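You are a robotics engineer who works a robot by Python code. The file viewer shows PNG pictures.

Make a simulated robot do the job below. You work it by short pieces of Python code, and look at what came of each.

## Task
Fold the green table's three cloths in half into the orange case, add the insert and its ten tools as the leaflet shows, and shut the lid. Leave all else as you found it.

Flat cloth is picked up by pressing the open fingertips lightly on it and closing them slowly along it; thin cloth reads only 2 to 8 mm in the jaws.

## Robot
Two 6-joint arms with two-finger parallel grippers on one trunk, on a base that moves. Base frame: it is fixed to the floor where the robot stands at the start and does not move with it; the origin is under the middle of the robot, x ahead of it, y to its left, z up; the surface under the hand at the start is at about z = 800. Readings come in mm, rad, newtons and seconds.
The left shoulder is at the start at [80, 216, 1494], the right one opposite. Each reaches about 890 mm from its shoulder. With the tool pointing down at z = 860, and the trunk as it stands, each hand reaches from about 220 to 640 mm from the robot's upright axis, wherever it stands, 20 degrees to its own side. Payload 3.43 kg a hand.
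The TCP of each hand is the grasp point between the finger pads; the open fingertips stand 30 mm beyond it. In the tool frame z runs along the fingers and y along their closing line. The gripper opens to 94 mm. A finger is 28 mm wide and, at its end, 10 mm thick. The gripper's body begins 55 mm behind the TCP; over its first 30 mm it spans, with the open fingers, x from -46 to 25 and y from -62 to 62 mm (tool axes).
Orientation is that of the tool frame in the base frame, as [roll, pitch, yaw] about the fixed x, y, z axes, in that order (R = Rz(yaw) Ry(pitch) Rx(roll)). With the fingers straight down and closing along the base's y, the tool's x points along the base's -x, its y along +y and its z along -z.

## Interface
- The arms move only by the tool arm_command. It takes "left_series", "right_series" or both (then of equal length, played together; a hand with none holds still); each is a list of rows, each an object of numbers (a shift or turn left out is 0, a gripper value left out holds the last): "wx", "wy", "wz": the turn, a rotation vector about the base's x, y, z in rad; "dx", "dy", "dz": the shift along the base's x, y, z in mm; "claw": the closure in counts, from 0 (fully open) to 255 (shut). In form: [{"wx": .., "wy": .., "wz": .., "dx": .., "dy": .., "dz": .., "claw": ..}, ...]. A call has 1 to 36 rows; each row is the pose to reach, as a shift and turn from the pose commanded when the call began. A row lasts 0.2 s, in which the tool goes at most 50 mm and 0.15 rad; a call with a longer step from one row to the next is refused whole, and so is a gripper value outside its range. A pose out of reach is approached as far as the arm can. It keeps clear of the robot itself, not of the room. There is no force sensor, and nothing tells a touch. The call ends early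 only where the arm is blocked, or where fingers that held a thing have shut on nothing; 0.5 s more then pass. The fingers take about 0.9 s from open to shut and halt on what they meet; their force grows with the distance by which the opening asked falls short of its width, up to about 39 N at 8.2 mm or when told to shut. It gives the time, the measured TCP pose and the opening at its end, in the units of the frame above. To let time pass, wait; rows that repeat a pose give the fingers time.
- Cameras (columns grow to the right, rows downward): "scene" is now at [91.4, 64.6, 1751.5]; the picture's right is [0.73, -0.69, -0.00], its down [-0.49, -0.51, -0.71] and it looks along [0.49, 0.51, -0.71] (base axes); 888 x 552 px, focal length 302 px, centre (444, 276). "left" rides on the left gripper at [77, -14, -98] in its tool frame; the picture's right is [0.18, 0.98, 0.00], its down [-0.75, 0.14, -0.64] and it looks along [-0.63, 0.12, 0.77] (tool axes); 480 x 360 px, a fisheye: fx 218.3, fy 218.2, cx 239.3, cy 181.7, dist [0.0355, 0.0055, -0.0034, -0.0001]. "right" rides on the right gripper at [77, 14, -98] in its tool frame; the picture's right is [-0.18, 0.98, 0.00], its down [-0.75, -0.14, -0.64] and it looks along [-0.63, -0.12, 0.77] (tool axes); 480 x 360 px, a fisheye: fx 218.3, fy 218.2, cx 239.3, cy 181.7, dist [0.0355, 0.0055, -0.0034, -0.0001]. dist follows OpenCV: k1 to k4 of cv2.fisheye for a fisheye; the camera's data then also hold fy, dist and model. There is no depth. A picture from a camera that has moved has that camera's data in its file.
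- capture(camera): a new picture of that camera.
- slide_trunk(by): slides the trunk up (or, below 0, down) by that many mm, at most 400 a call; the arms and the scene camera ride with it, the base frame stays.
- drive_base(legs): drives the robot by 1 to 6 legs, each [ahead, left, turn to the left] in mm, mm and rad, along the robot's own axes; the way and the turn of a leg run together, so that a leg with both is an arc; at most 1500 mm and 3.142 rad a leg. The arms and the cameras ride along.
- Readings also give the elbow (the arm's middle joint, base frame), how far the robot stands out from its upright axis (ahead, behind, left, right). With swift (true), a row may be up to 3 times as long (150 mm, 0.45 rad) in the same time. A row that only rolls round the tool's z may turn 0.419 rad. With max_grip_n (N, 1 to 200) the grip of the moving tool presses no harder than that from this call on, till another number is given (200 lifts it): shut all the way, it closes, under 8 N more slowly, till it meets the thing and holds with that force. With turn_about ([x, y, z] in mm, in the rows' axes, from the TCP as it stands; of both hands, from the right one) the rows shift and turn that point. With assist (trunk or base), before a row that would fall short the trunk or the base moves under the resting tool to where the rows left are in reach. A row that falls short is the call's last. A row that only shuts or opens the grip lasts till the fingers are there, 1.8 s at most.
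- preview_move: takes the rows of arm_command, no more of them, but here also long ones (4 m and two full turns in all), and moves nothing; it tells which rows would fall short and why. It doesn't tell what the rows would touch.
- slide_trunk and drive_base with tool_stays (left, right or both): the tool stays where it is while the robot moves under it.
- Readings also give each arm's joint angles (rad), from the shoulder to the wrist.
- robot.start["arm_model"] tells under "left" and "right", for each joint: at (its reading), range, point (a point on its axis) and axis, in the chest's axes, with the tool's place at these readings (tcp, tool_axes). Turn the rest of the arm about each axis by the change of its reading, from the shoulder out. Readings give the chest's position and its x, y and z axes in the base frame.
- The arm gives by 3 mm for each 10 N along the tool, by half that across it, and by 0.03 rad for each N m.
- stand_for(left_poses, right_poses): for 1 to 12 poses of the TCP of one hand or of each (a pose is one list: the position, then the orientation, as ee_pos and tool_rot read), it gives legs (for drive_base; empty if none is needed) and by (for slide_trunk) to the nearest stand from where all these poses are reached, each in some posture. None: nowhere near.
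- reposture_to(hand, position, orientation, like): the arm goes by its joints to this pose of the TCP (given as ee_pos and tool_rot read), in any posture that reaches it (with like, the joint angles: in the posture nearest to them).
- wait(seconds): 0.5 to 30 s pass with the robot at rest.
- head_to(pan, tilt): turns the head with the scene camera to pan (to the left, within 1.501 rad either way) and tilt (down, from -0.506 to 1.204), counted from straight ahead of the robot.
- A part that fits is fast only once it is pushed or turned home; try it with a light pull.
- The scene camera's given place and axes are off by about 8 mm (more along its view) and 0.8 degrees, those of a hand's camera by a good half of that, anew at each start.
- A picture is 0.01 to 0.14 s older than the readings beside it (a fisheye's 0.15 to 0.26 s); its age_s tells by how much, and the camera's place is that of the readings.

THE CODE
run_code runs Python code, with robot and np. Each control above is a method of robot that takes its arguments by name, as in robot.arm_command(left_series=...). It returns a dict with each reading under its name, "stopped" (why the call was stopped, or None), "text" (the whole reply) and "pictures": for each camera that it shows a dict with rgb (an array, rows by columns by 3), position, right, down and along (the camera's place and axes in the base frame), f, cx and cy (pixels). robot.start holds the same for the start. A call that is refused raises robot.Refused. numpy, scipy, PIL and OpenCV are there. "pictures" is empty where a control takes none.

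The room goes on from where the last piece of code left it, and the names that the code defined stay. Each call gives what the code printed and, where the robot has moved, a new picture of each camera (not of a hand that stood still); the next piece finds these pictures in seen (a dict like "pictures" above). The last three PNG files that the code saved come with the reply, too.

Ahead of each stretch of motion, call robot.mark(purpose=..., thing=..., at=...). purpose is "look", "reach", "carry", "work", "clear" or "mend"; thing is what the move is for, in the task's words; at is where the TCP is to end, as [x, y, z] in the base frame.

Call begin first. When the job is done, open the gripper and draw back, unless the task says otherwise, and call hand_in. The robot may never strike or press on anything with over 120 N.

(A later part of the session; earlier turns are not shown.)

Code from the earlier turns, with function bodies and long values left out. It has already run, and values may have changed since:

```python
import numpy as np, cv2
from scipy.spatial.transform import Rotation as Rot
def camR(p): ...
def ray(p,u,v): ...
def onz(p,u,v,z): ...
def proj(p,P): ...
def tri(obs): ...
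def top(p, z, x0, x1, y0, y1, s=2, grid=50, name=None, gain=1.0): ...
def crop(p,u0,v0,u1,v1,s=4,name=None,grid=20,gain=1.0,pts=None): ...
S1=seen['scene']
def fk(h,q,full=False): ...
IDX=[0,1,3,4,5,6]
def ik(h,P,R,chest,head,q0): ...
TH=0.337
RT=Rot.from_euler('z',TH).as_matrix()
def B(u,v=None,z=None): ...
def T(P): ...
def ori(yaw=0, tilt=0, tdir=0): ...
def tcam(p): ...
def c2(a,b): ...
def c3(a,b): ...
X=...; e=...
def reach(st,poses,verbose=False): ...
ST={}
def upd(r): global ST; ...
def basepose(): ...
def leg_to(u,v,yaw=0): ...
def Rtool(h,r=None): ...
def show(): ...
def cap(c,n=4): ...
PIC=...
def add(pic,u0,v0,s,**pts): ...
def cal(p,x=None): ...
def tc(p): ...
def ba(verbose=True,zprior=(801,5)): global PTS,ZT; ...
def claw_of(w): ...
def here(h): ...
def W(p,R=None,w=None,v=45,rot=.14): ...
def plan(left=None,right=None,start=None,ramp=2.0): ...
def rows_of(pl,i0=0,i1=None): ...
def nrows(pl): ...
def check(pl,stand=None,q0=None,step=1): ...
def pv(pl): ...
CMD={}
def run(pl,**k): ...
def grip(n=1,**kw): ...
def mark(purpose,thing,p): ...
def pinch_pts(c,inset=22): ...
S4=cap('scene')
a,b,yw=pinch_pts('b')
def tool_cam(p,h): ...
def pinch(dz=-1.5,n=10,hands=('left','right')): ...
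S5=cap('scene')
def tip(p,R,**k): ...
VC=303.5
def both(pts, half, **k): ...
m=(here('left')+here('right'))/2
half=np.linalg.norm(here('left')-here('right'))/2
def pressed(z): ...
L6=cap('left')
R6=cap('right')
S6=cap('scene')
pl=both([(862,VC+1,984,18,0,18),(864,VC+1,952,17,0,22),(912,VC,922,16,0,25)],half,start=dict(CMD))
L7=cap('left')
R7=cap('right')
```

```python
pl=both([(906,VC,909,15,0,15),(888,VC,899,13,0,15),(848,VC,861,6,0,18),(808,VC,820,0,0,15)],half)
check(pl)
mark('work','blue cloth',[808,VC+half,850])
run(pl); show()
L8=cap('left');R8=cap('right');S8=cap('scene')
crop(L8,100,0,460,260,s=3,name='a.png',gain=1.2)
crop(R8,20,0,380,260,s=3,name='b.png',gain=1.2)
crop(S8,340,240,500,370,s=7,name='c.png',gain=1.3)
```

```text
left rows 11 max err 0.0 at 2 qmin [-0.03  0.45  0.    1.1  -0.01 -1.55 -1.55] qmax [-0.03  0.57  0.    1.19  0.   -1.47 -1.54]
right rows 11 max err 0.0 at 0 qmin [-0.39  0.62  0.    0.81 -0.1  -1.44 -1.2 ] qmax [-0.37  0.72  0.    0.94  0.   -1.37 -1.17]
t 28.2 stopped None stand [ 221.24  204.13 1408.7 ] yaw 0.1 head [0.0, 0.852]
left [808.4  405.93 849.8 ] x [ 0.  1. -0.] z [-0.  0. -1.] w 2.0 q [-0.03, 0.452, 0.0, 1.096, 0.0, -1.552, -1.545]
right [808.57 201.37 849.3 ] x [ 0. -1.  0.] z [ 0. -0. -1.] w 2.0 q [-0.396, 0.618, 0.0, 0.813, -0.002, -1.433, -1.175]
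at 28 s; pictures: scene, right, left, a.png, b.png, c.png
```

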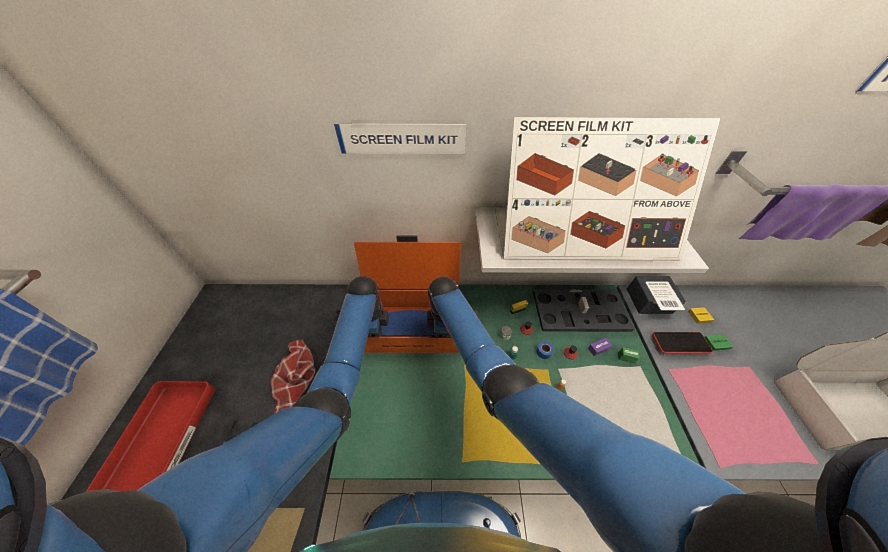

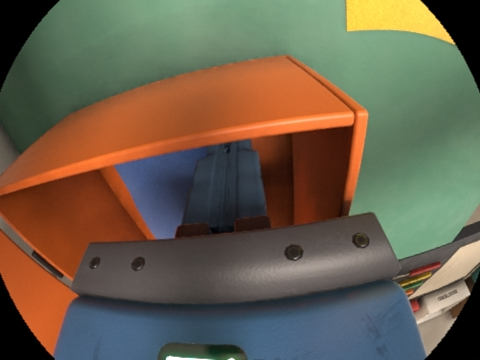

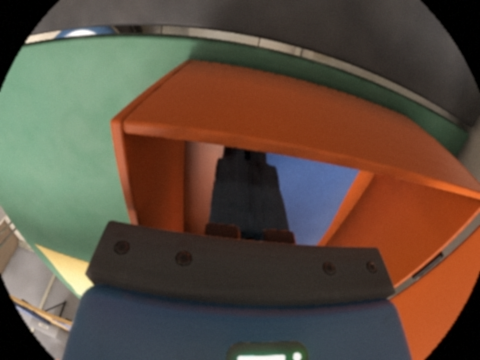

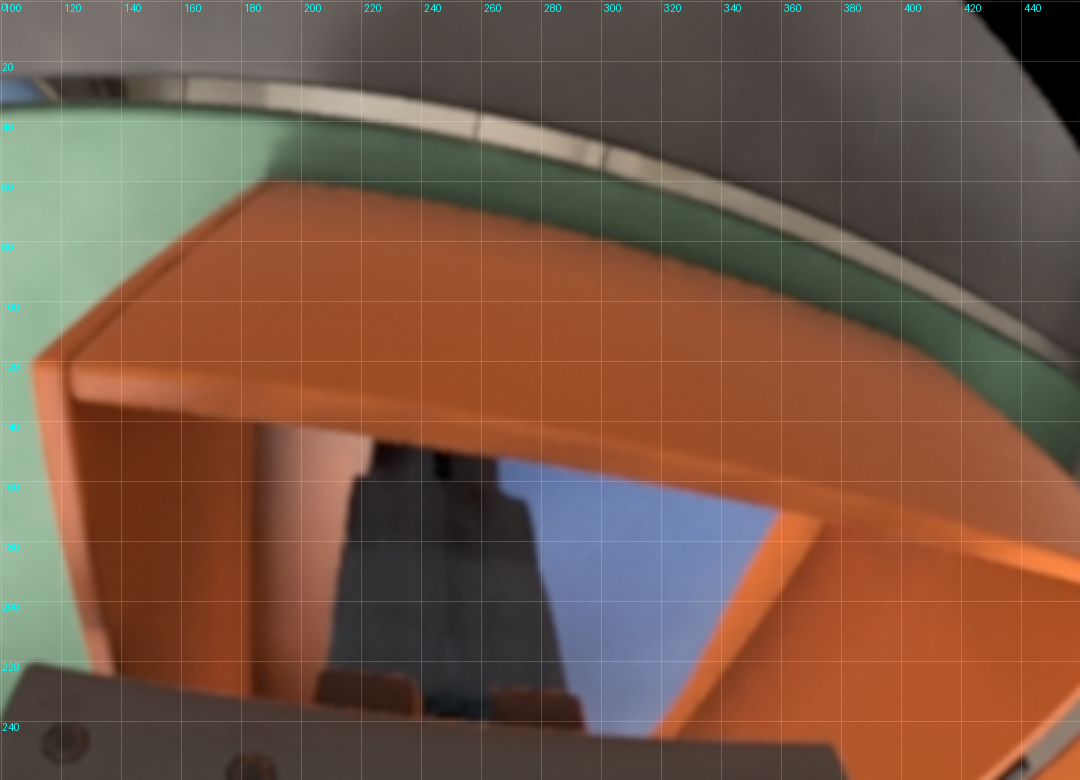

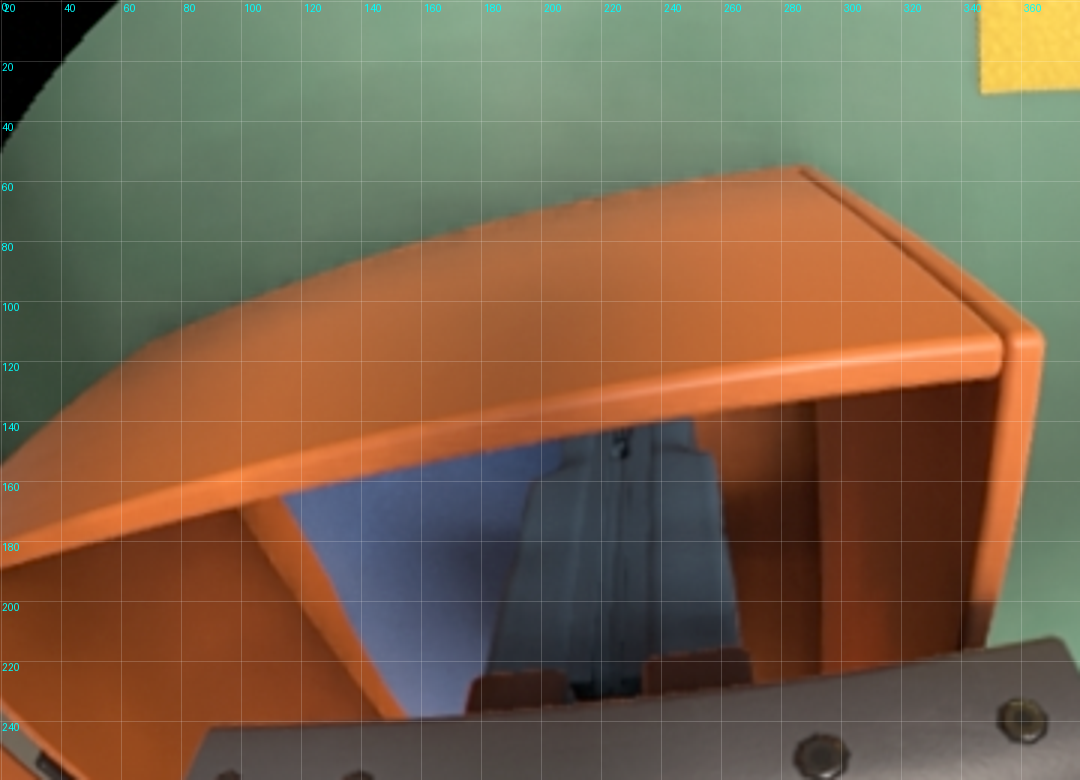

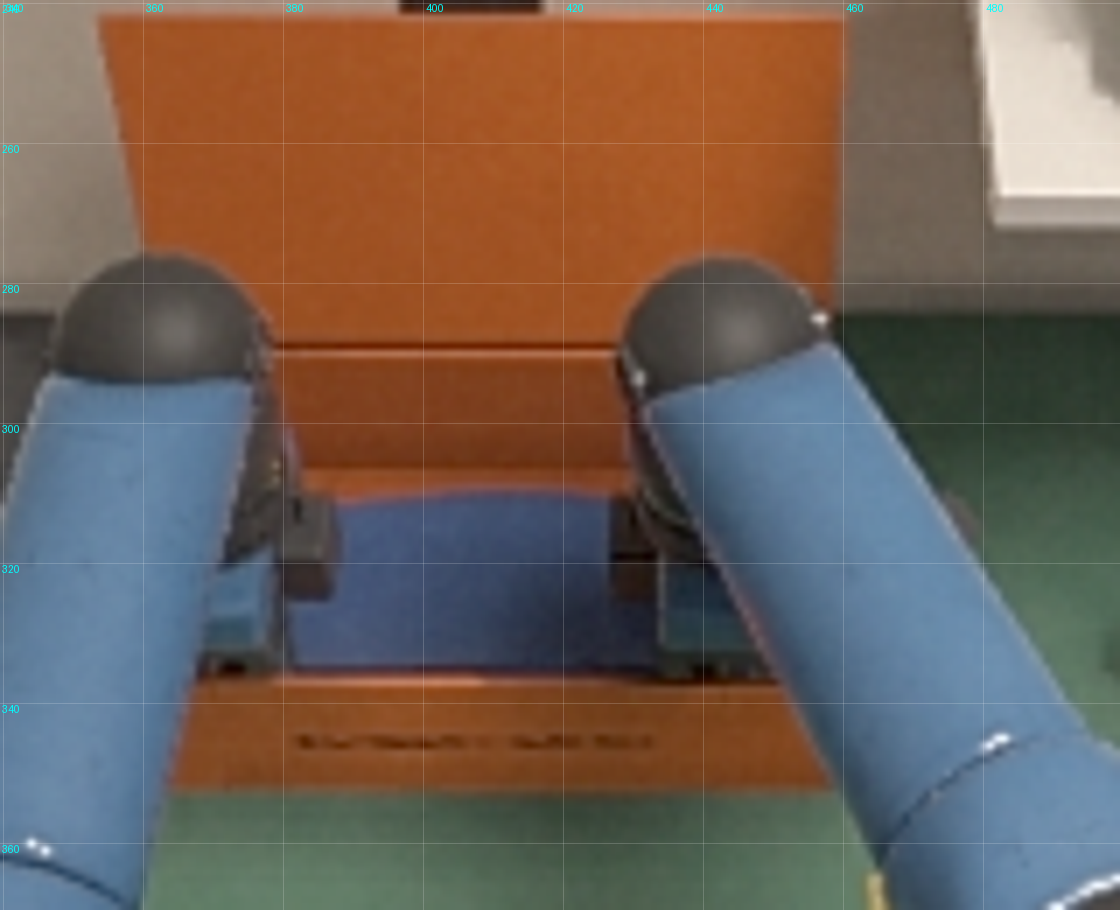

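```python
mark('clear','blue cloth',[790,VC+half,955])
grip(3,left=30,right=30)
pl=both([(802,VC,822,0,0,8,30),(802,VC,850,0,0,18,30),(802,VC,905,3,0,35,30),(795,VC,925,5,0,35,36)],half)
check(pl)
run(pl); show()
L9=cap('left');R9=cap('right');S9=cap('scene')
crop(L9,100,0,460,260,s=3,name='a.png',gain=1.2)
crop(R9,20,0,380,260,s=3,name='b.png',gain=1.2)
crop(S9,340,240,500,370,s=7,name='c.png',gain=1.3)
```

```text
left rows 7 max err 0.0 at 6 qmin [-0.03  0.36  0.    1.11 -0.   -1.84 -1.54] qmax [-0.03  0.45  0.    1.56  0.   -1.55 -1.54]
right rows 7 max err 0.0 at 6 qmin [-0.42  0.49  0.    0.82 -0.04 -1.77 -1.17] qmax [-0.4   0.61  0.    1.36  0.   -1.44 -1.16]
t 31.7 stopped None stand [ 221.34  204.09 1408.7 ] yaw 0.1 head [0.0, 0.852]
left [792.48 405.57 955.2 ] x [0. 1. 0.] z [ 0.09 -0.   -1.  ] w 36.0 q [-0.031, 0.365, 0.0, 1.562, -0.002, -1.843, -1.543]
right [792.4  200.89 955.1 ] x [ 0. -1. -0.] z [ 0.09  0.   -1.  ] w 36.0 q [-0.419, 0.489, 0.0, 1.365, -0.033, -1.773, -1.159]
at 32 s; pictures: scene, right, left, a.png, b.png, c.png
```

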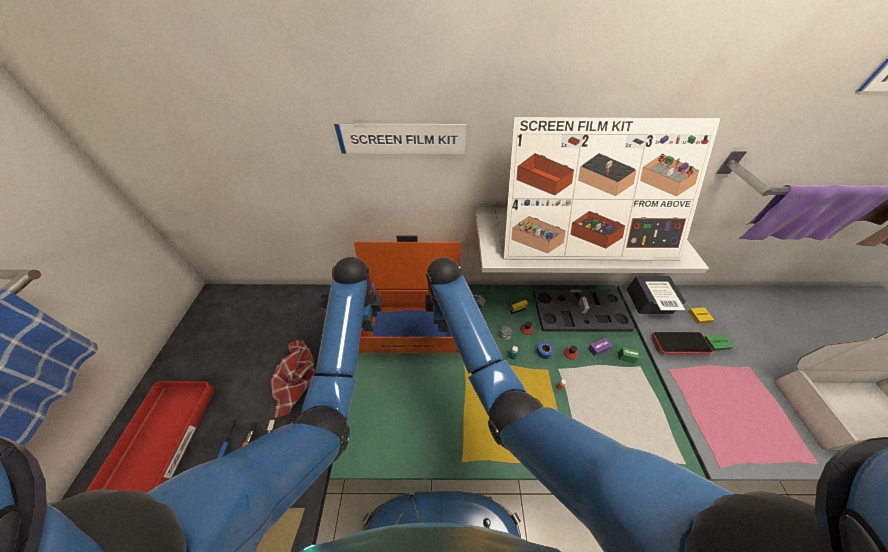

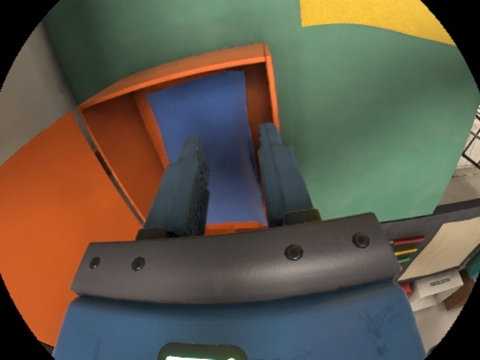

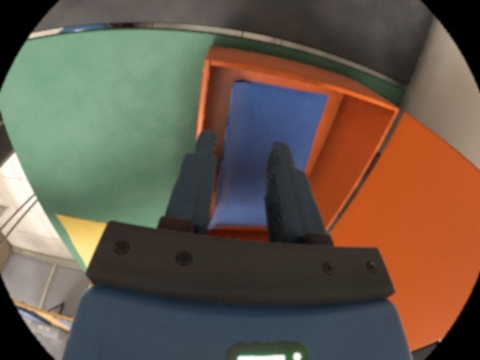

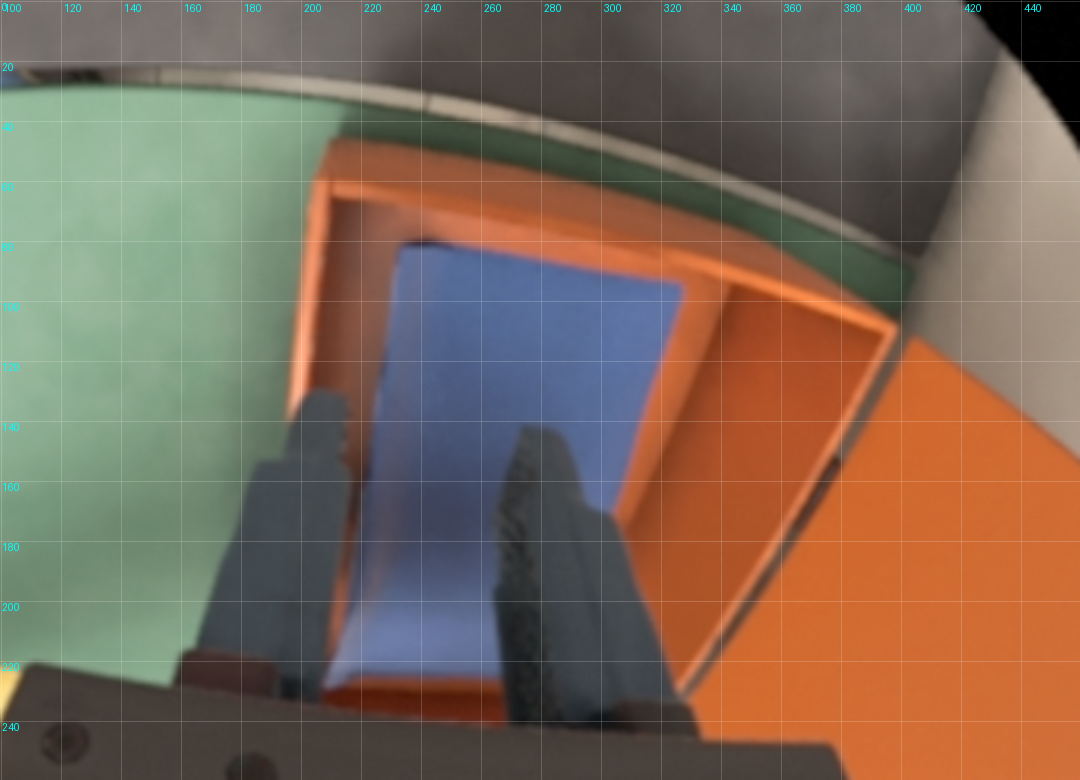

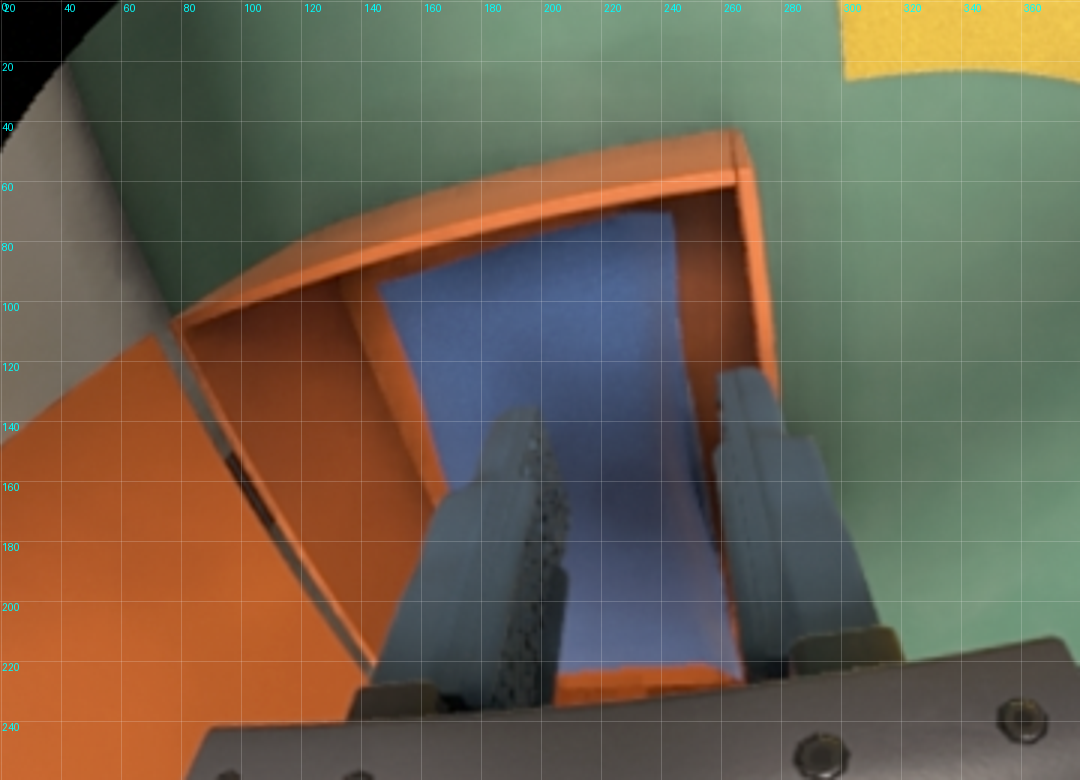

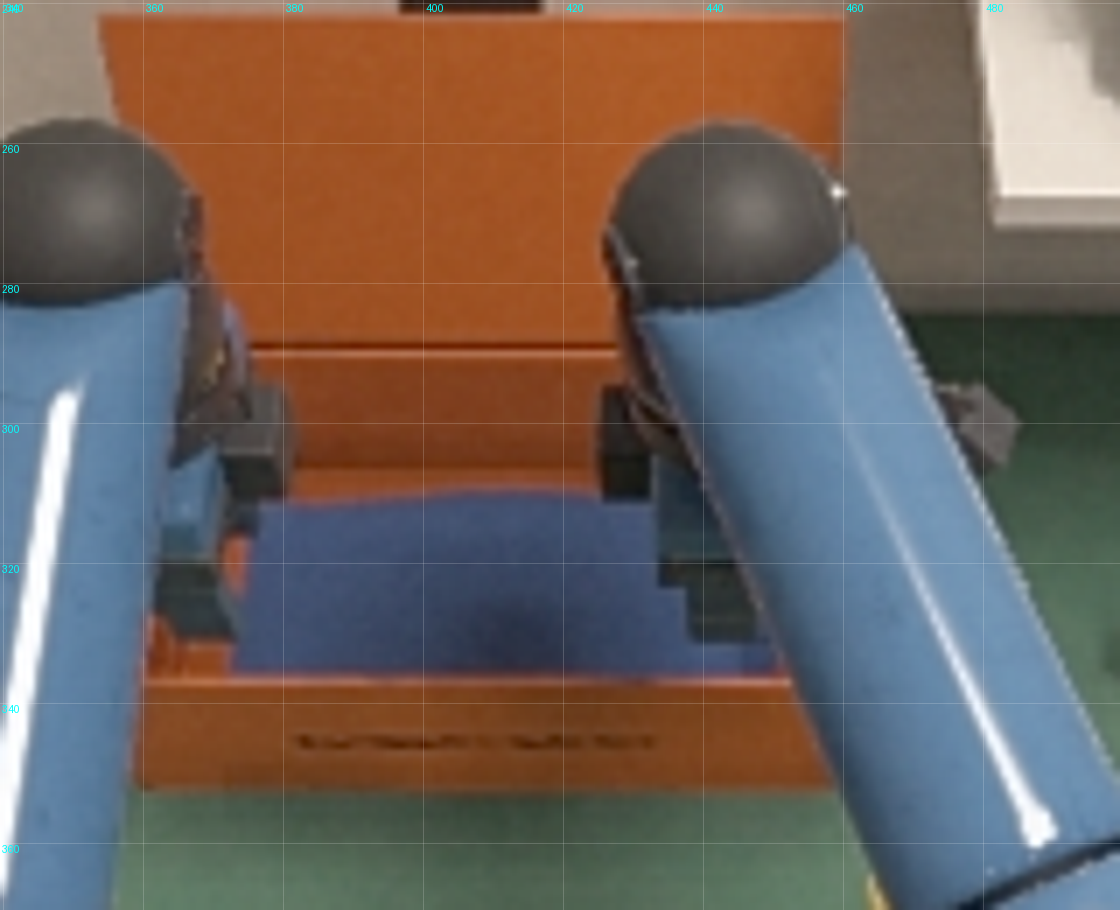

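```python
top(tc(L9),808,740,950,140,470,s=3,grid=20,name='a.png',gain=1.5)
top(tc(R9),808,740,950,140,470,s=3,grid=20,name='b.png',gain=1.6)
crop(R9,200,50,300,240,s=6,name='c.png',gain=2.0)
```

```text
at 32 s; pictures: a.png, b.png, c.png
```

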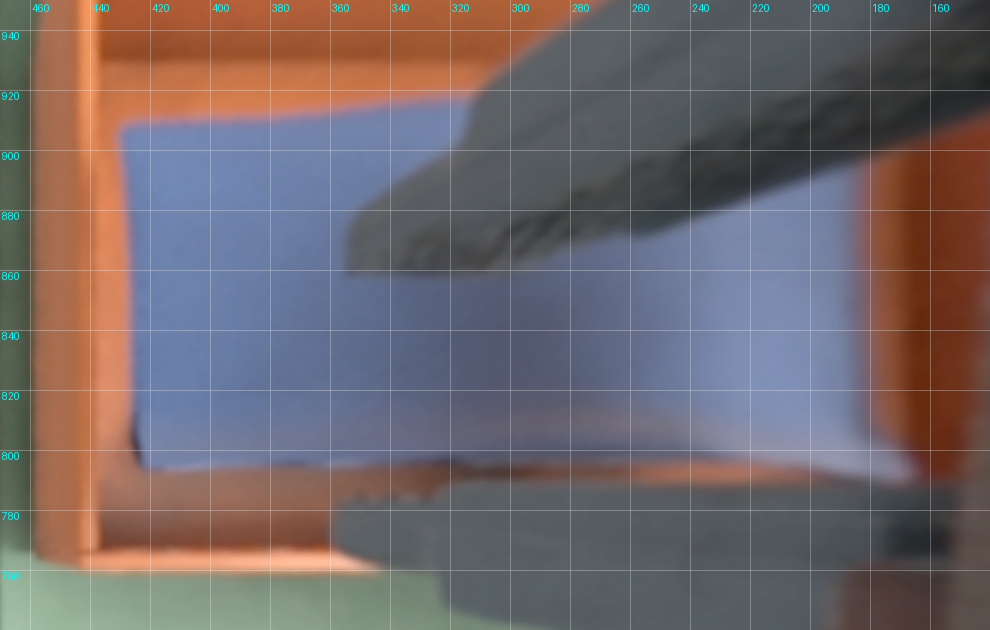

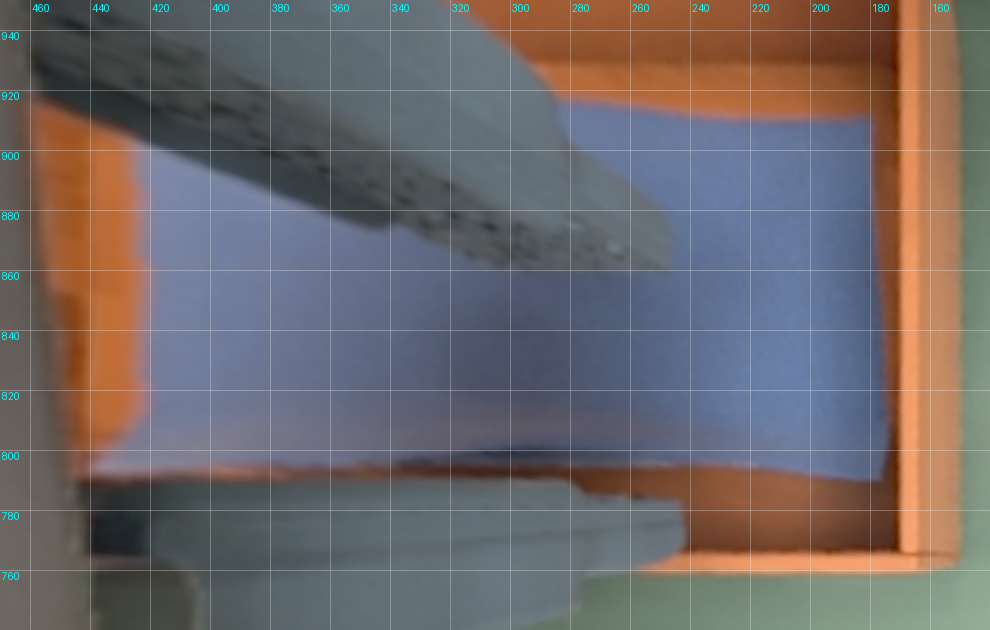

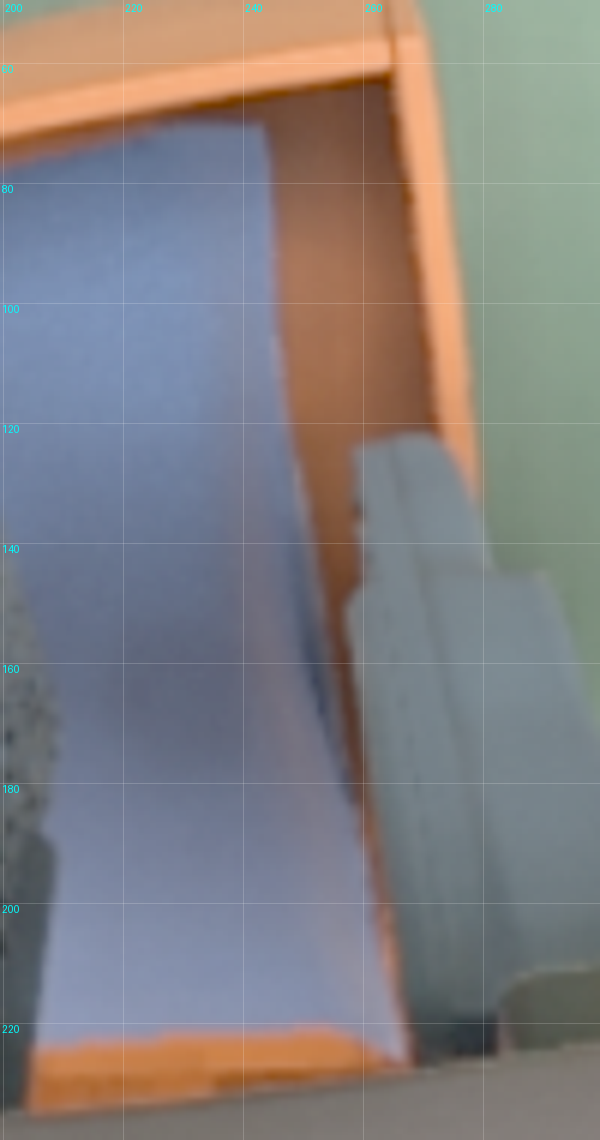

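```python
print('wall',T(onz(cal(S4),480,284.3,800)),'front edge',T(onz(cal(S4),500,478,800)))
print('shelf R',T(onz(cal(S4),709,267.5,1140)),'shelf lower',tri([(cal(S4),481.7,271.3),(cal(S1),313,253.8),(cal(PIC['S0']),525.5,265.3)])[0]@RT)
X,e=tri([(cal(PIC['R0']),415,268),(cal(R6),33,60)]); print('bracket',T(X),e)
src7='''
def boxpts(x0,x1,y0,y1,z0,z1,st=7):
    g=[np.linspace(a,b,max(2,int(np.ceil((b-a)/st))+1)) for a,b in ((x0,x1),(y0,y1),(z0,z1))]
    P=np.array(np.meshgrid(*g,indexing='ij')).reshape(3,-1).T
    m=(P[:,0]==x0)|(P[:,0]==x1)|(P[:,1]==y0)|(P[:,1]==y1)|(P[:,2]==z0)|(P[:,2]==z1)
    return P[m]
def hand_parts(h,w):
    s=1 if h=='right' else -1; d={}
    f=[boxpts(-14,14,w/2,w/2+10,12,30,4),boxpts(-17,17,w/2,w/2+15,-55,12,4)]
    f=np.vstack(f); d['finger']=(np.vstack([f,f*[1,-1,1]]),0)
    d['body']=(np.vstack([boxpts(-46,25,-62,62,-85,-55,4),boxpts(-60,40,-62,62,-135,-85)]),0)
    d['cam']=(np.array([[88,16*s,-111.],[60,10*s,-125]]),27)
    d['wrist']=(np.array([[0,0,z] for z in (-140,-160,-180,-205.)]),44)
    return d
BOX={'shelf':((806,1030),(-560,110),(1118,1142)),'leaflet':((825,1030),(-490,70),(1142,1500)),'wall':((1018,1100),(-2000,2000),(0,2500)),
 'front':((760,765),(149,458),(800,897)),'back':((927,932),(149,458),(800,897)),'caseL':((760,932),(453,458),(800,897)),'caseR':((760,932),(149,154),(800,897)),
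 'bracket':((880,1020),(30,90),(1000,1120))}
LID=dict(on=True)
def sdf(P,b):
    c=np.array([(a+b_)/2 for a,b_ in b]); e=np.array([(b_-a)/2 for a,b_ in b]); q=np.abs(P-c)-e
    return np.linalg.norm(np.maximum(q,0),axis=1)+np.minimum(q.max(1),0)
def dists(P):
    d={n:sdf(P,b) for n,b in BOX.items()}
    if LID['on']:
        a=np.arctan2(972-934,1068-900); Q=P-[934,0,900]
        Q=np.c_[Q[:,0]*np.cos(a)-Q[:,2]*np.sin(a),Q[:,1],Q[:,0]*np.sin(a)+Q[:,2]*np.cos(a)]
        d['lid']=np.minimum(sdf(Q,((0,5),(149,458),(0,174))),sdf(Q,((0,15),(270,337),(174,200))))
    return d
def clear(pl,stand=None,q0=None,lim=25,extra=None):
    c,hd=basepose()
    if stand is not None: c,hd=B(stand[0],stand[1],stand[3]),TH+np.radians(stand[2])
    C=Rot.from_euler('z',hd).as_matrix(); last={}
    for h,d in pl.items():
        q=np.array(ST[h+'_joint angles'] if q0 is None else q0[h]);E=[];Q=[];best={}
        for i in range(len(d['p'])):
            R=d['R'][i].as_matrix(); q,e=ik(h,RT@d['p'][i],R,c,hd,q);E.append(e);Q.append(q)
            parts={n:(d['p'][i]+P@(RT.T@R).T,r) for n,(P,r) in hand_parts(h,94*(1-d['c'][i]/255)).items()}
            if extra and h in extra: parts['load']=(d['p'][i]+extra[h]@(RT.T@R).T,0)
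            pts=fk(h,q,True)[2]; a,b=[T(c+C@pts[j]) for j in (3,5)]
            parts['forearm']=(np.linspace(a,b,10),44)
            for n,(P,r) in parts.items():
                for o,dd in dists(P).items():
                    v=dd.min()-r
                    if v<best.get((n,o),(999,))[0]: best[(n,o)]=(round(float(v),1),i)
        Q=np.array(Q); last[h]=q
        print(h,'rows',len(d['p']),'ik err',round(max(E),1),'at',int(np.argmax(E)),'qmin',Q.min(0)[IDX],'qmax',Q.max(0)[IDX])
        print('   near:',{k:v for k,v in best.items() if v[0]<lim})
    return last
'''
open('h7.py','w').write(src7); exec(src7)
a,b,yw=pinch_pts('y'); print(a,b,yw)
top(tc(S4),801,430,760,-430,190,s=2,grid=20,name='a.png',gain=1.2)
top(tc(PIC['R0']),801,430,760,-430,190,s=2,grid=20,name='b.png',gain=1.0)
```

```text
wall [1033.47   64.03  800.  ] front edge [438.34  61.51 800.  ]
Traceback (most recent call last):
  File "code25", line 3, in <module>
    print('shelf R',T(onz(cal(S4),709,267.5,1140)),'shelf lower',tri([(cal(S4),481.7,271.3),(cal(S1),313,253.8),(cal(PIC['S0']),525.5,265.3)])[0]@RT)
                                                                                             ~~~^^^^
KeyError: 'cam'
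at 32 s; pictures: none, as the robot has not moved
```

```python
S1=PIC['S1']
print('shelf R',T(onz(cal(S4),709,267.5,1140)),'shelf lower',tri([(cal(S4),481.7,271.3),(cal(S1),313,253.8),(cal(PIC['S0']),525.5,265.3)])[0]@RT)
X,e=tri([(cal(PIC['R0']),415,268),(cal(R6),33,60)]); print('bracket',T(X),e)
src7='''
def boxpts(x0,x1,y0,y1,z0,z1,st=7):
    g=[np.linspace(a,b,max(2,int(np.ceil((b-a)/st))+1)) for a,b in ((x0,x1),(y0,y1),(z0,z1))]
    P=np.array(np.meshgrid(*g,indexing='ij')).reshape(3,-1).T
    m=(P[:,0]==x0)|(P[:,0]==x1)|(P[:,1]==y0)|(P[:,1]==y1)|(P[:,2]==z0)|(P[:,2]==z1)
    return P[m]
def hand_parts(h,w):
    s=1 if h=='right' else -1; d={}
    f=[boxpts(-14,14,w/2,w/2+10,12,30,4),boxpts(-17,17,w/2,w/2+15,-55,12,4)]
    f=np.vstack(f); d['finger']=(np.vstack([f,f*[1,-1,1]]),0)
    d['body']=(np.vstack([boxpts(-46,25,-62,62,-85,-55,4),boxpts(-60,40,-62,62,-135,-85)]),0)
    d['cam']=(np.array([[88,16*s,-111.],[60,10*s,-125]]),27)
    d['wrist']=(np.array([[0,0,z] for z in (-140,-160,-180,-205.)]),44)
    return d
BOX={'shelf':((806,1030),(-560,110),(1118,1142)),'leaflet':((825,1030),(-490,70),(1142,1500)),'wall':((1028,1100),(-2000,2000),(0,2500)),
 'front':((760,765),(149,458),(800,897)),'back':((927,932),(149,458),(800,897)),'caseL':((760,932),(453,458),(800,897)),'caseR':((760,932),(149,154),(800,897)),
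 'bracket':((880,1030),(30,90),(1000,1120))}
LID=dict(on=True)
def sdf(P,b):
    c=np.array([(a+b_)/2 for a,b_ in b]); e=np.array([(b_-a)/2 for a,b_ in b]); q=np.abs(P-c)-e
    return np.linalg.norm(np.maximum(q,0),axis=1)+np.minimum(q.max(1),0)
def dists(P):
    d={n:sdf(P,b) for n,b in BOX.items()}
    if LID['on']:
        a=np.arctan2(972-934,1068-900); Q=P-[934,0,900]
        Q=np.c_[Q[:,0]*np.cos(a)-Q[:,2]*np.sin(a),Q[:,1],Q[:,0]*np.sin(a)+Q[:,2]*np.cos(a)]
        d['lid']=np.minimum(sdf(Q,((0,5),(149,458),(0,174))),sdf(Q,((0,15),(270,337),(174,200))))
    return d
def clear(pl,stand=None,q0=None,lim=25,extra=None):
    c,hd=basepose()
    if stand is not None: c,hd=B(stand[0],stand[1],stand[3]),TH+np.radians(stand[2])
    C=Rot.from_euler('z',hd).as_matrix(); last={}
    for h,d in pl.items():
        q=np.array(ST[h+'_joint angles'] if q0 is None else q0[h]);E=[];Q=[];best={}
        for i in range(len(d['p'])):
            R=d['R'][i].as_matrix(); q,e=ik(h,RT@d['p'][i],R,c,hd,q);E.append(e);Q.append(q)
            parts={n:(d['p'][i]+P@(RT.T@R).T,r) for n,(P,r) in hand_parts(h,94*(1-d['c'][i]/255)).items()}
            if extra and h in extra: parts['load']=(d['p'][i]+extra[h]@(RT.T@R).T,0)
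            pts=fk(h,q,True)[2]; a,b=[T(c+C@pts[j]) for j in (3,5)]
            parts['forearm']=(np.linspace(a,b,10),44)
            for n,(P,r) in parts.items():
                for o,dd in dists(P).items():
                    v=dd.min()-r
                    if v<best.get((n,o),(999,))[0]: best[(n,o)]=(round(float(v),1),i)
        Q=np.array(Q); last[h]=q
        print(h,'rows',len(d['p']),'ik err',round(max(E),1),'at',int(np.argmax(E)),'qmin',Q.min(0)[IDX],'qmax',Q.max(0)[IDX])
        print('   near:',{k:v for k,v in best.items() if v[0]<lim})
    return last
'''
open('h7.py','w').write(src7); exec(src7)
a,b,yw=pinch_pts('y'); print(a,b,yw)
top(tc(S4),801,430,760,-430,190,s=2,grid=20,name='a.png',gain=1.2)
top(tc(PIC['R0']),801,430,760,-430,190,s=2,grid=20,name='b.png',gain=1.0)
```

```text
shelf R [ 808.78 -421.42 1140.  ] shelf lower [ 809.66  106.45 1123.91]
bracket [1035.57   76.12 1022.28] [array([-0.1, -0.4]), array([-0.9,  0.4])]
[595.74 122.2  801.2 ] [584.99 -83.08 800.97] -2.9975341626587935
at 32 s; pictures: a.png, b.png
```

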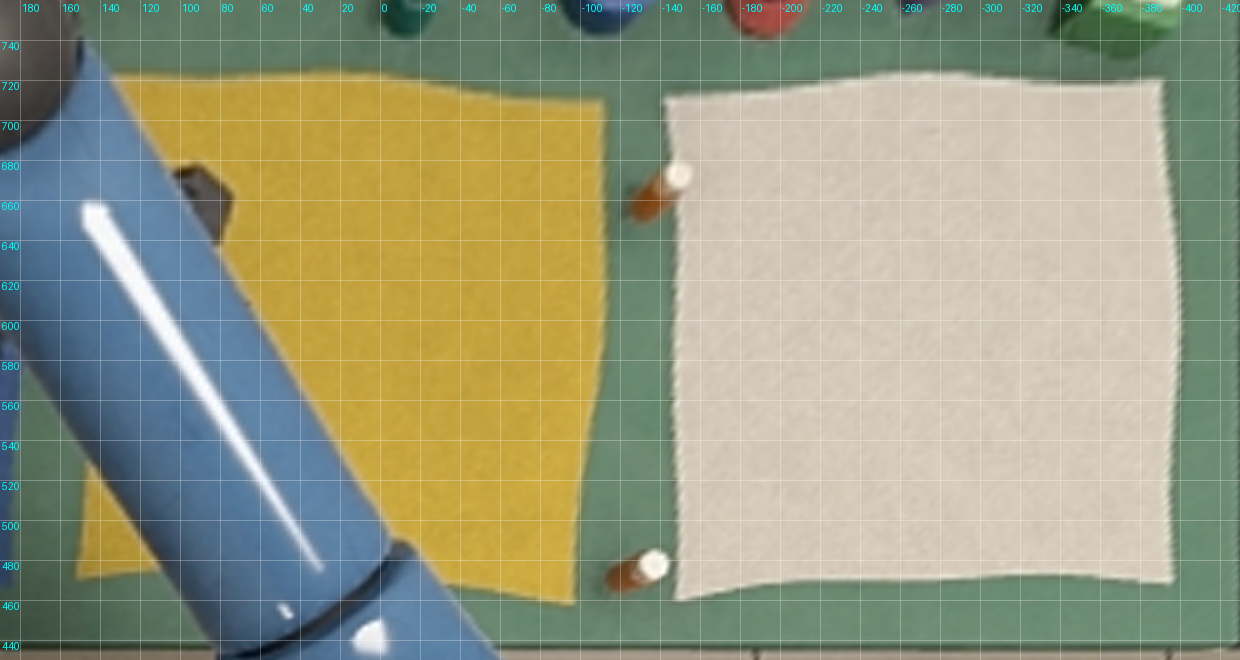

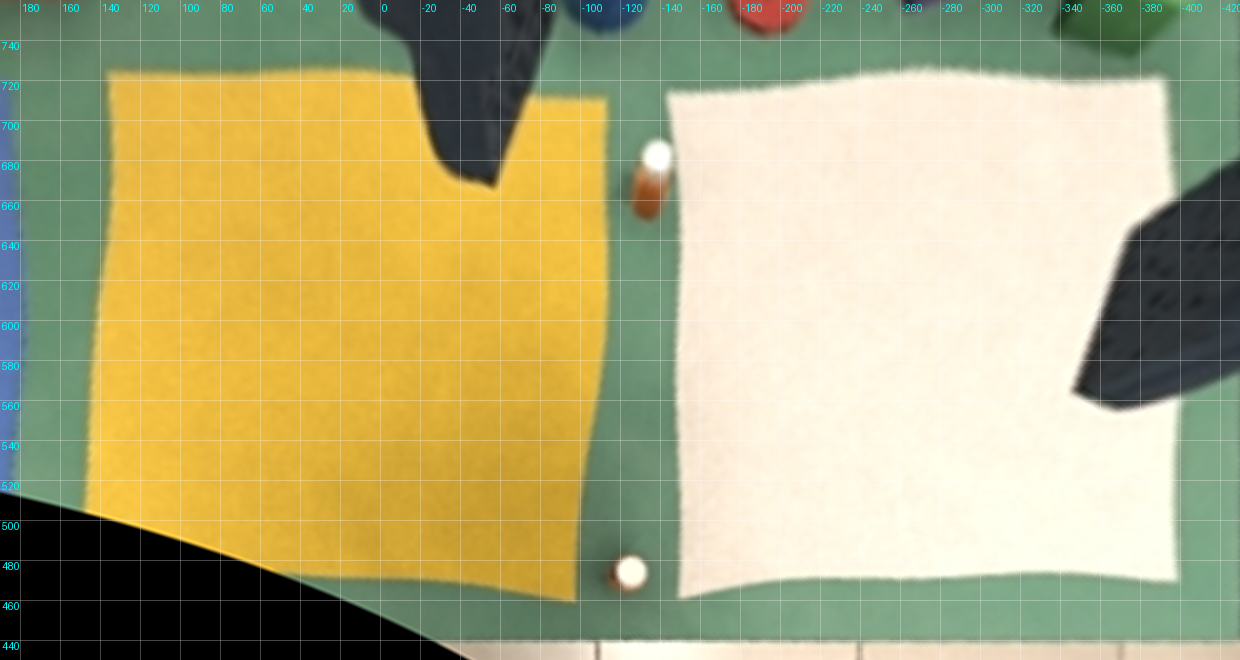

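```python
BOX['shelf']=((806,1035),(-425,110),(1120,1142)); BOX['bracket']=((900,1035),(60,92),(1015,1120)); BOX['bracket2']=((900,1035),(-410,-375),(1015,1120))
cy=(592.5,16); half=104
pl=both([(715,255,920,2,-1,45,44),(cy[0]+8,cy[1]+14,862,0,-3,45,50),(cy[0],cy[1],818,0,-3,30,50),(cy[0],cy[1],800,0,-3,10,50)],half)
clear(pl); pv(pl)
```

```text
left rows 14 ik err 0.0 at 3 qmin [-0.79  0.12  1.42 -0.01 -1.96 -1.54] qmax [-0.04  0.34  1.85  0.   -1.61 -0.83]
   near: {}
right rows 14 ik err 0.0 at 2 qmin [-0.42 -0.17  1.41 -0.03 -1.97 -1.78] qmax [ 0.26  0.46  2.03  0.   -1.65 -1.16]
   near: {}
every row is in reach
at 32 s; pictures: scene
```

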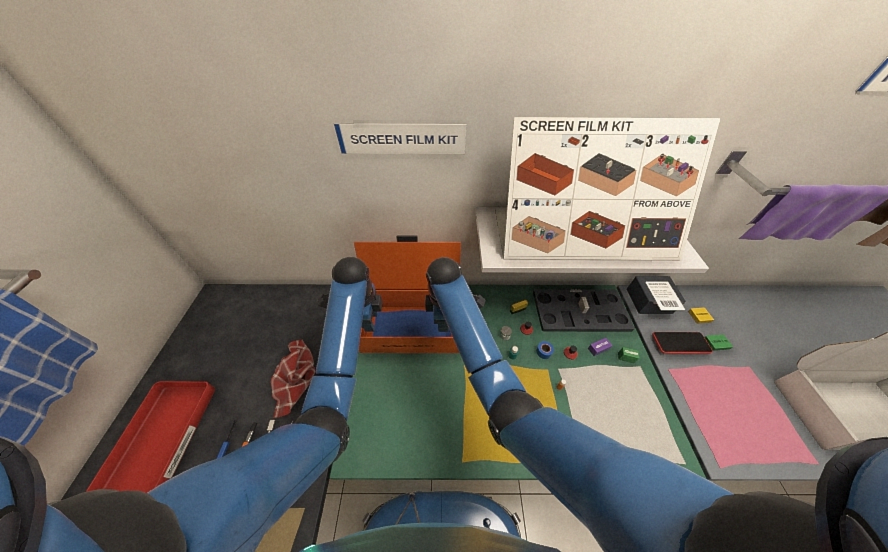

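```python
mark('reach','yellow cloth',[598,120,830])
run(pl); show()
if max(here('left')[2],here('right')[2])<834 and not ST['stopped']:
    mark('work','yellow cloth',[598,120,829])
    pinch(); show()
La=cap('left');Ra=cap('right')
top(tc(La),801,440,740,40,190,s=3,grid=20,name='a.png',gain=1.1)
top(tc(Ra),801,440,740,-170,-20,s=3,grid=20,name='b.png',gain=1.1)
```

```text
t 34.9 stopped None stand [ 220.3   204.46 1408.8 ] yaw 0.1 head [0.0, 0.852]
left [598.07 118.93 831.5 ] x [0.05 1.   0.  ] z [ 0.  0. -1.] w 49.0 q [-0.794, 0.19, 0.0, 1.421, -0.005, -1.614, -0.826]
right [586.98 -87.83 831.1 ] x [-0.05 -1.    0.  ] z [ 0. -0. -1.] w 49.0 q [0.262, -0.169, 0.0, 1.826, -0.003, -1.653, -1.777]
t 38.2 stopped None stand [ 219.95  204.68 1408.7 ] yaw 0.11 head [0.0, 0.852]
left [598.13 118.81 831.4 ] x [0.05 1.   0.  ] z [-0.  0. -1.] w 2.0 q [-0.792, 0.192, 0.0, 1.419, 0.002, -1.614, -0.827]
right [586.7  -87.41 831.  ] x [-0.05 -1.    0.01] z [ 0.   -0.01 -1.  ] w 2.0 q [0.258, -0.168, 0.0, 1.826, -0.007, -1.653, -1.775]
at 38 s; pictures: scene, right, left, a.png, b.png
```

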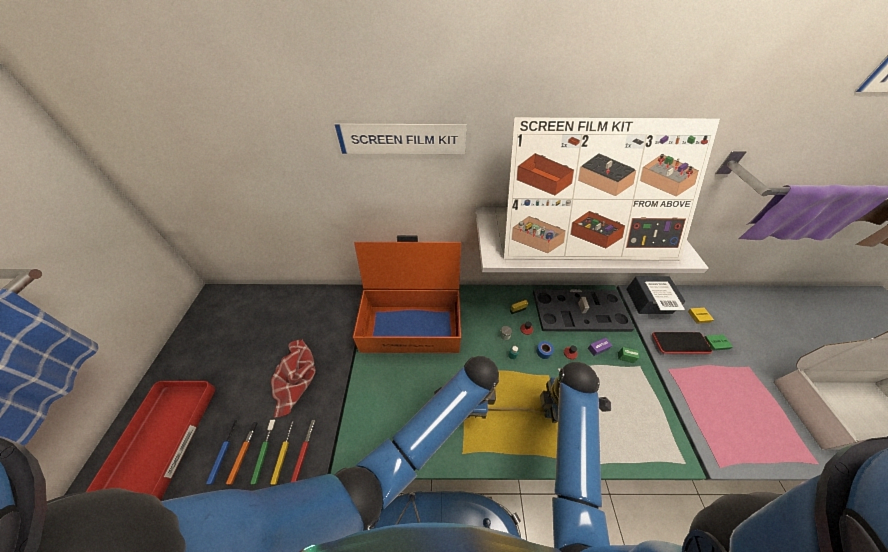

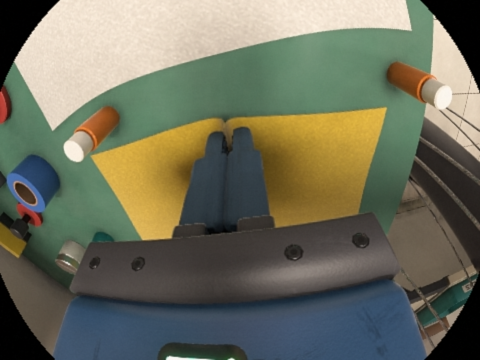

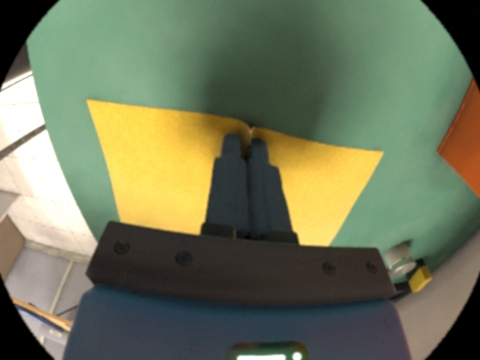

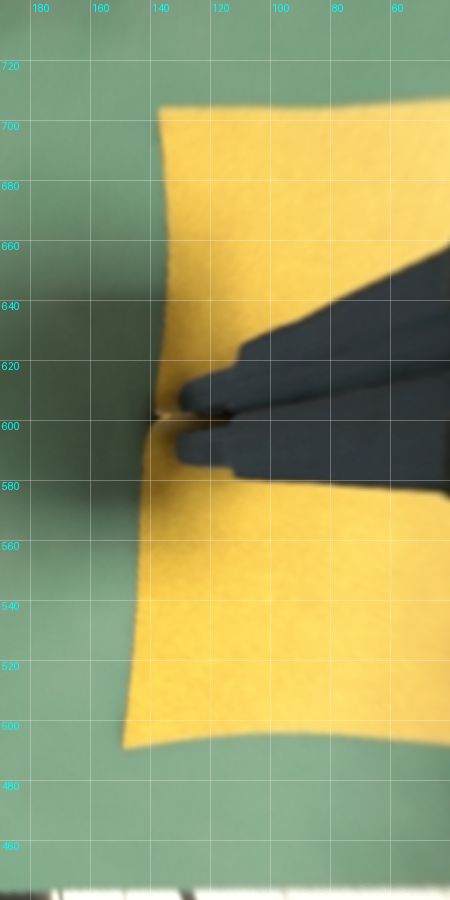

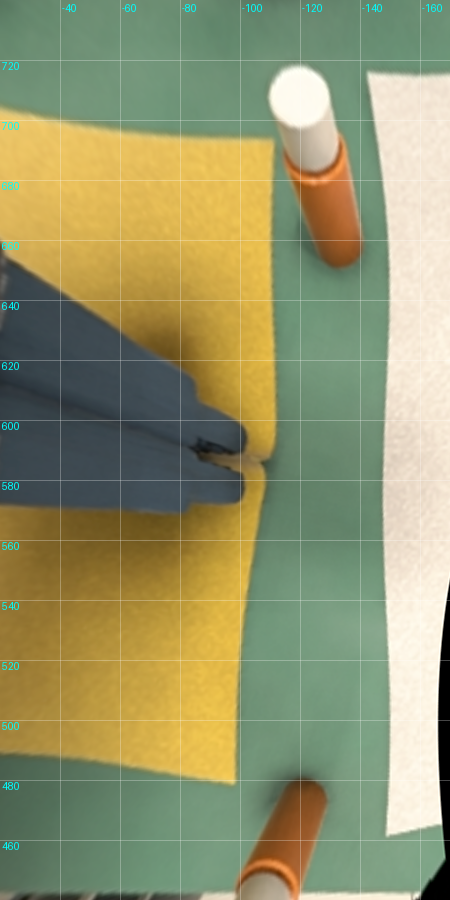

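```python
m=(here('left')+here('right'))/2; half=np.linalg.norm(here('left')-here('right'))/2; print(m,half)
pl=both([(m[0],m[1]+2,915,5,-3,25),(630,130,985,22,-1,40),(705,285,1014,25,0,40),(795,VC,1008,24,0,30),(850,VC,958,19,0,28),(908,VC,926,16,0,22)],half,start=pressed(828.5))
clear(pl,lim=30); pv(pl)
```

```text
[592.41  15.7  831.2 ] 103.26843661061207
left rows 24 ik err 0.0 at 16 qmin [-0.83 -0.05  1.21 -0.23 -1.94 -1.55] qmax [-0.03  0.57  2.32 -0.   -1.5  -0.82]
   near: {('finger', 'lid'): (22.3, 23), ('body', 'lid'): (17.6, 23)}
right rows 24 ik err 0.0 at 14 qmin [-0.56 -0.21  0.97 -0.24 -1.93 -1.78] qmax [ 0.27  0.71  2.4   0.04 -1.41 -1.12]
   near: {('finger', 'lid'): (22.3, 23), ('body', 'lid'): (17.6, 23), ('cam', 'shelf'): (11.2, 19), ('cam', 'bracket'): (23.5, 23), ('forearm', 'shelf'): (27.6, 23)}
every row is in reach
at 38 s; pictures: scene
```

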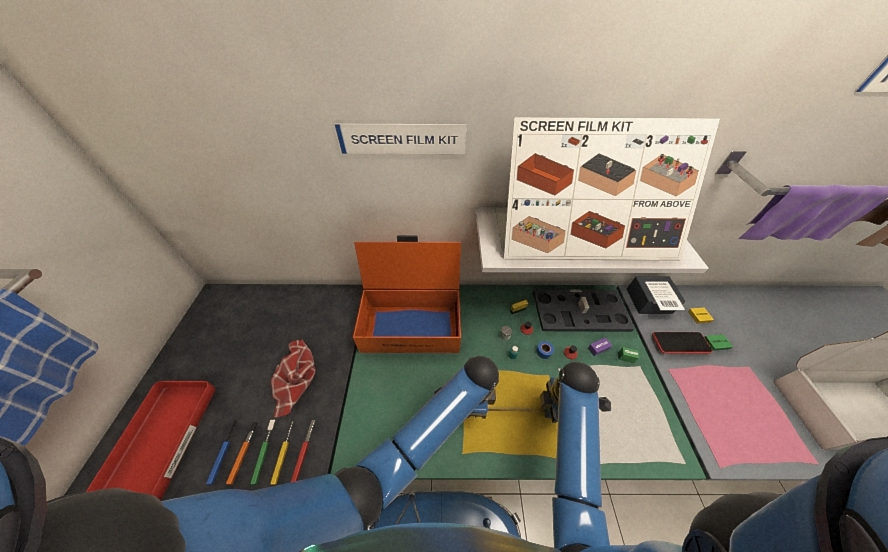

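```python
pl=both([(m[0],m[1]+2,915,5,-3,25),(630,130,985,22,-1,40),(705,285,1014,25,0,40),(792,VC,1008,25,0,30),(835,VC,956,22,0,28),(906,VC,927,16,0,22)],half,start=pressed(828.5))
clear(pl,lim=24)
mark('carry','yellow cloth',[898,VC+half,956])
run(pl); show()
Lb=cap('left');Rb=cap('right')
crop(Lb,60,0,420,260,s=3,name='a.png',gain=1.2)
crop(Rb,60,0,420,260,s=3,name='b.png',gain=1.2)
```

```text
left rows 24 ik err 0.0 at 16 qmin [-0.83 -0.05  1.22 -0.23 -1.94 -1.55] qmax [-0.03  0.56  2.32 -0.   -1.51 -0.82]
   near: {('body', 'lid'): (19.8, 23)}
right rows 24 ik err 0.0 at 5 qmin [-0.56 -0.21  0.98 -0.24 -1.93 -1.78] qmax [ 0.27  0.7   2.4   0.04 -1.42 -1.12]
   near: {('body', 'lid'): (19.8, 23), ('cam', 'shelf'): (21.7, 20)}
t 43.5 stopped None stand [ 221.09  204.29 1408.7 ] yaw 0.1 head [0.0, 0.852]
left [897.51 407.45 955.6 ] x [0.   1.   0.01] z [ 0.28  0.   -0.96] w 2.0 q [-0.026, 0.553, 0.0, 1.236, -0.01, -1.508, -1.55]
right [898.29 199.49 955.8 ] x [-0.   -1.   -0.01] z [ 0.27  0.01 -0.96] w 2.0 q [-0.367, 0.695, 0.0, 0.99, -0.093, -1.424, -1.197]
at 45 s; pictures: scene, right, left, a.png, b.png
```

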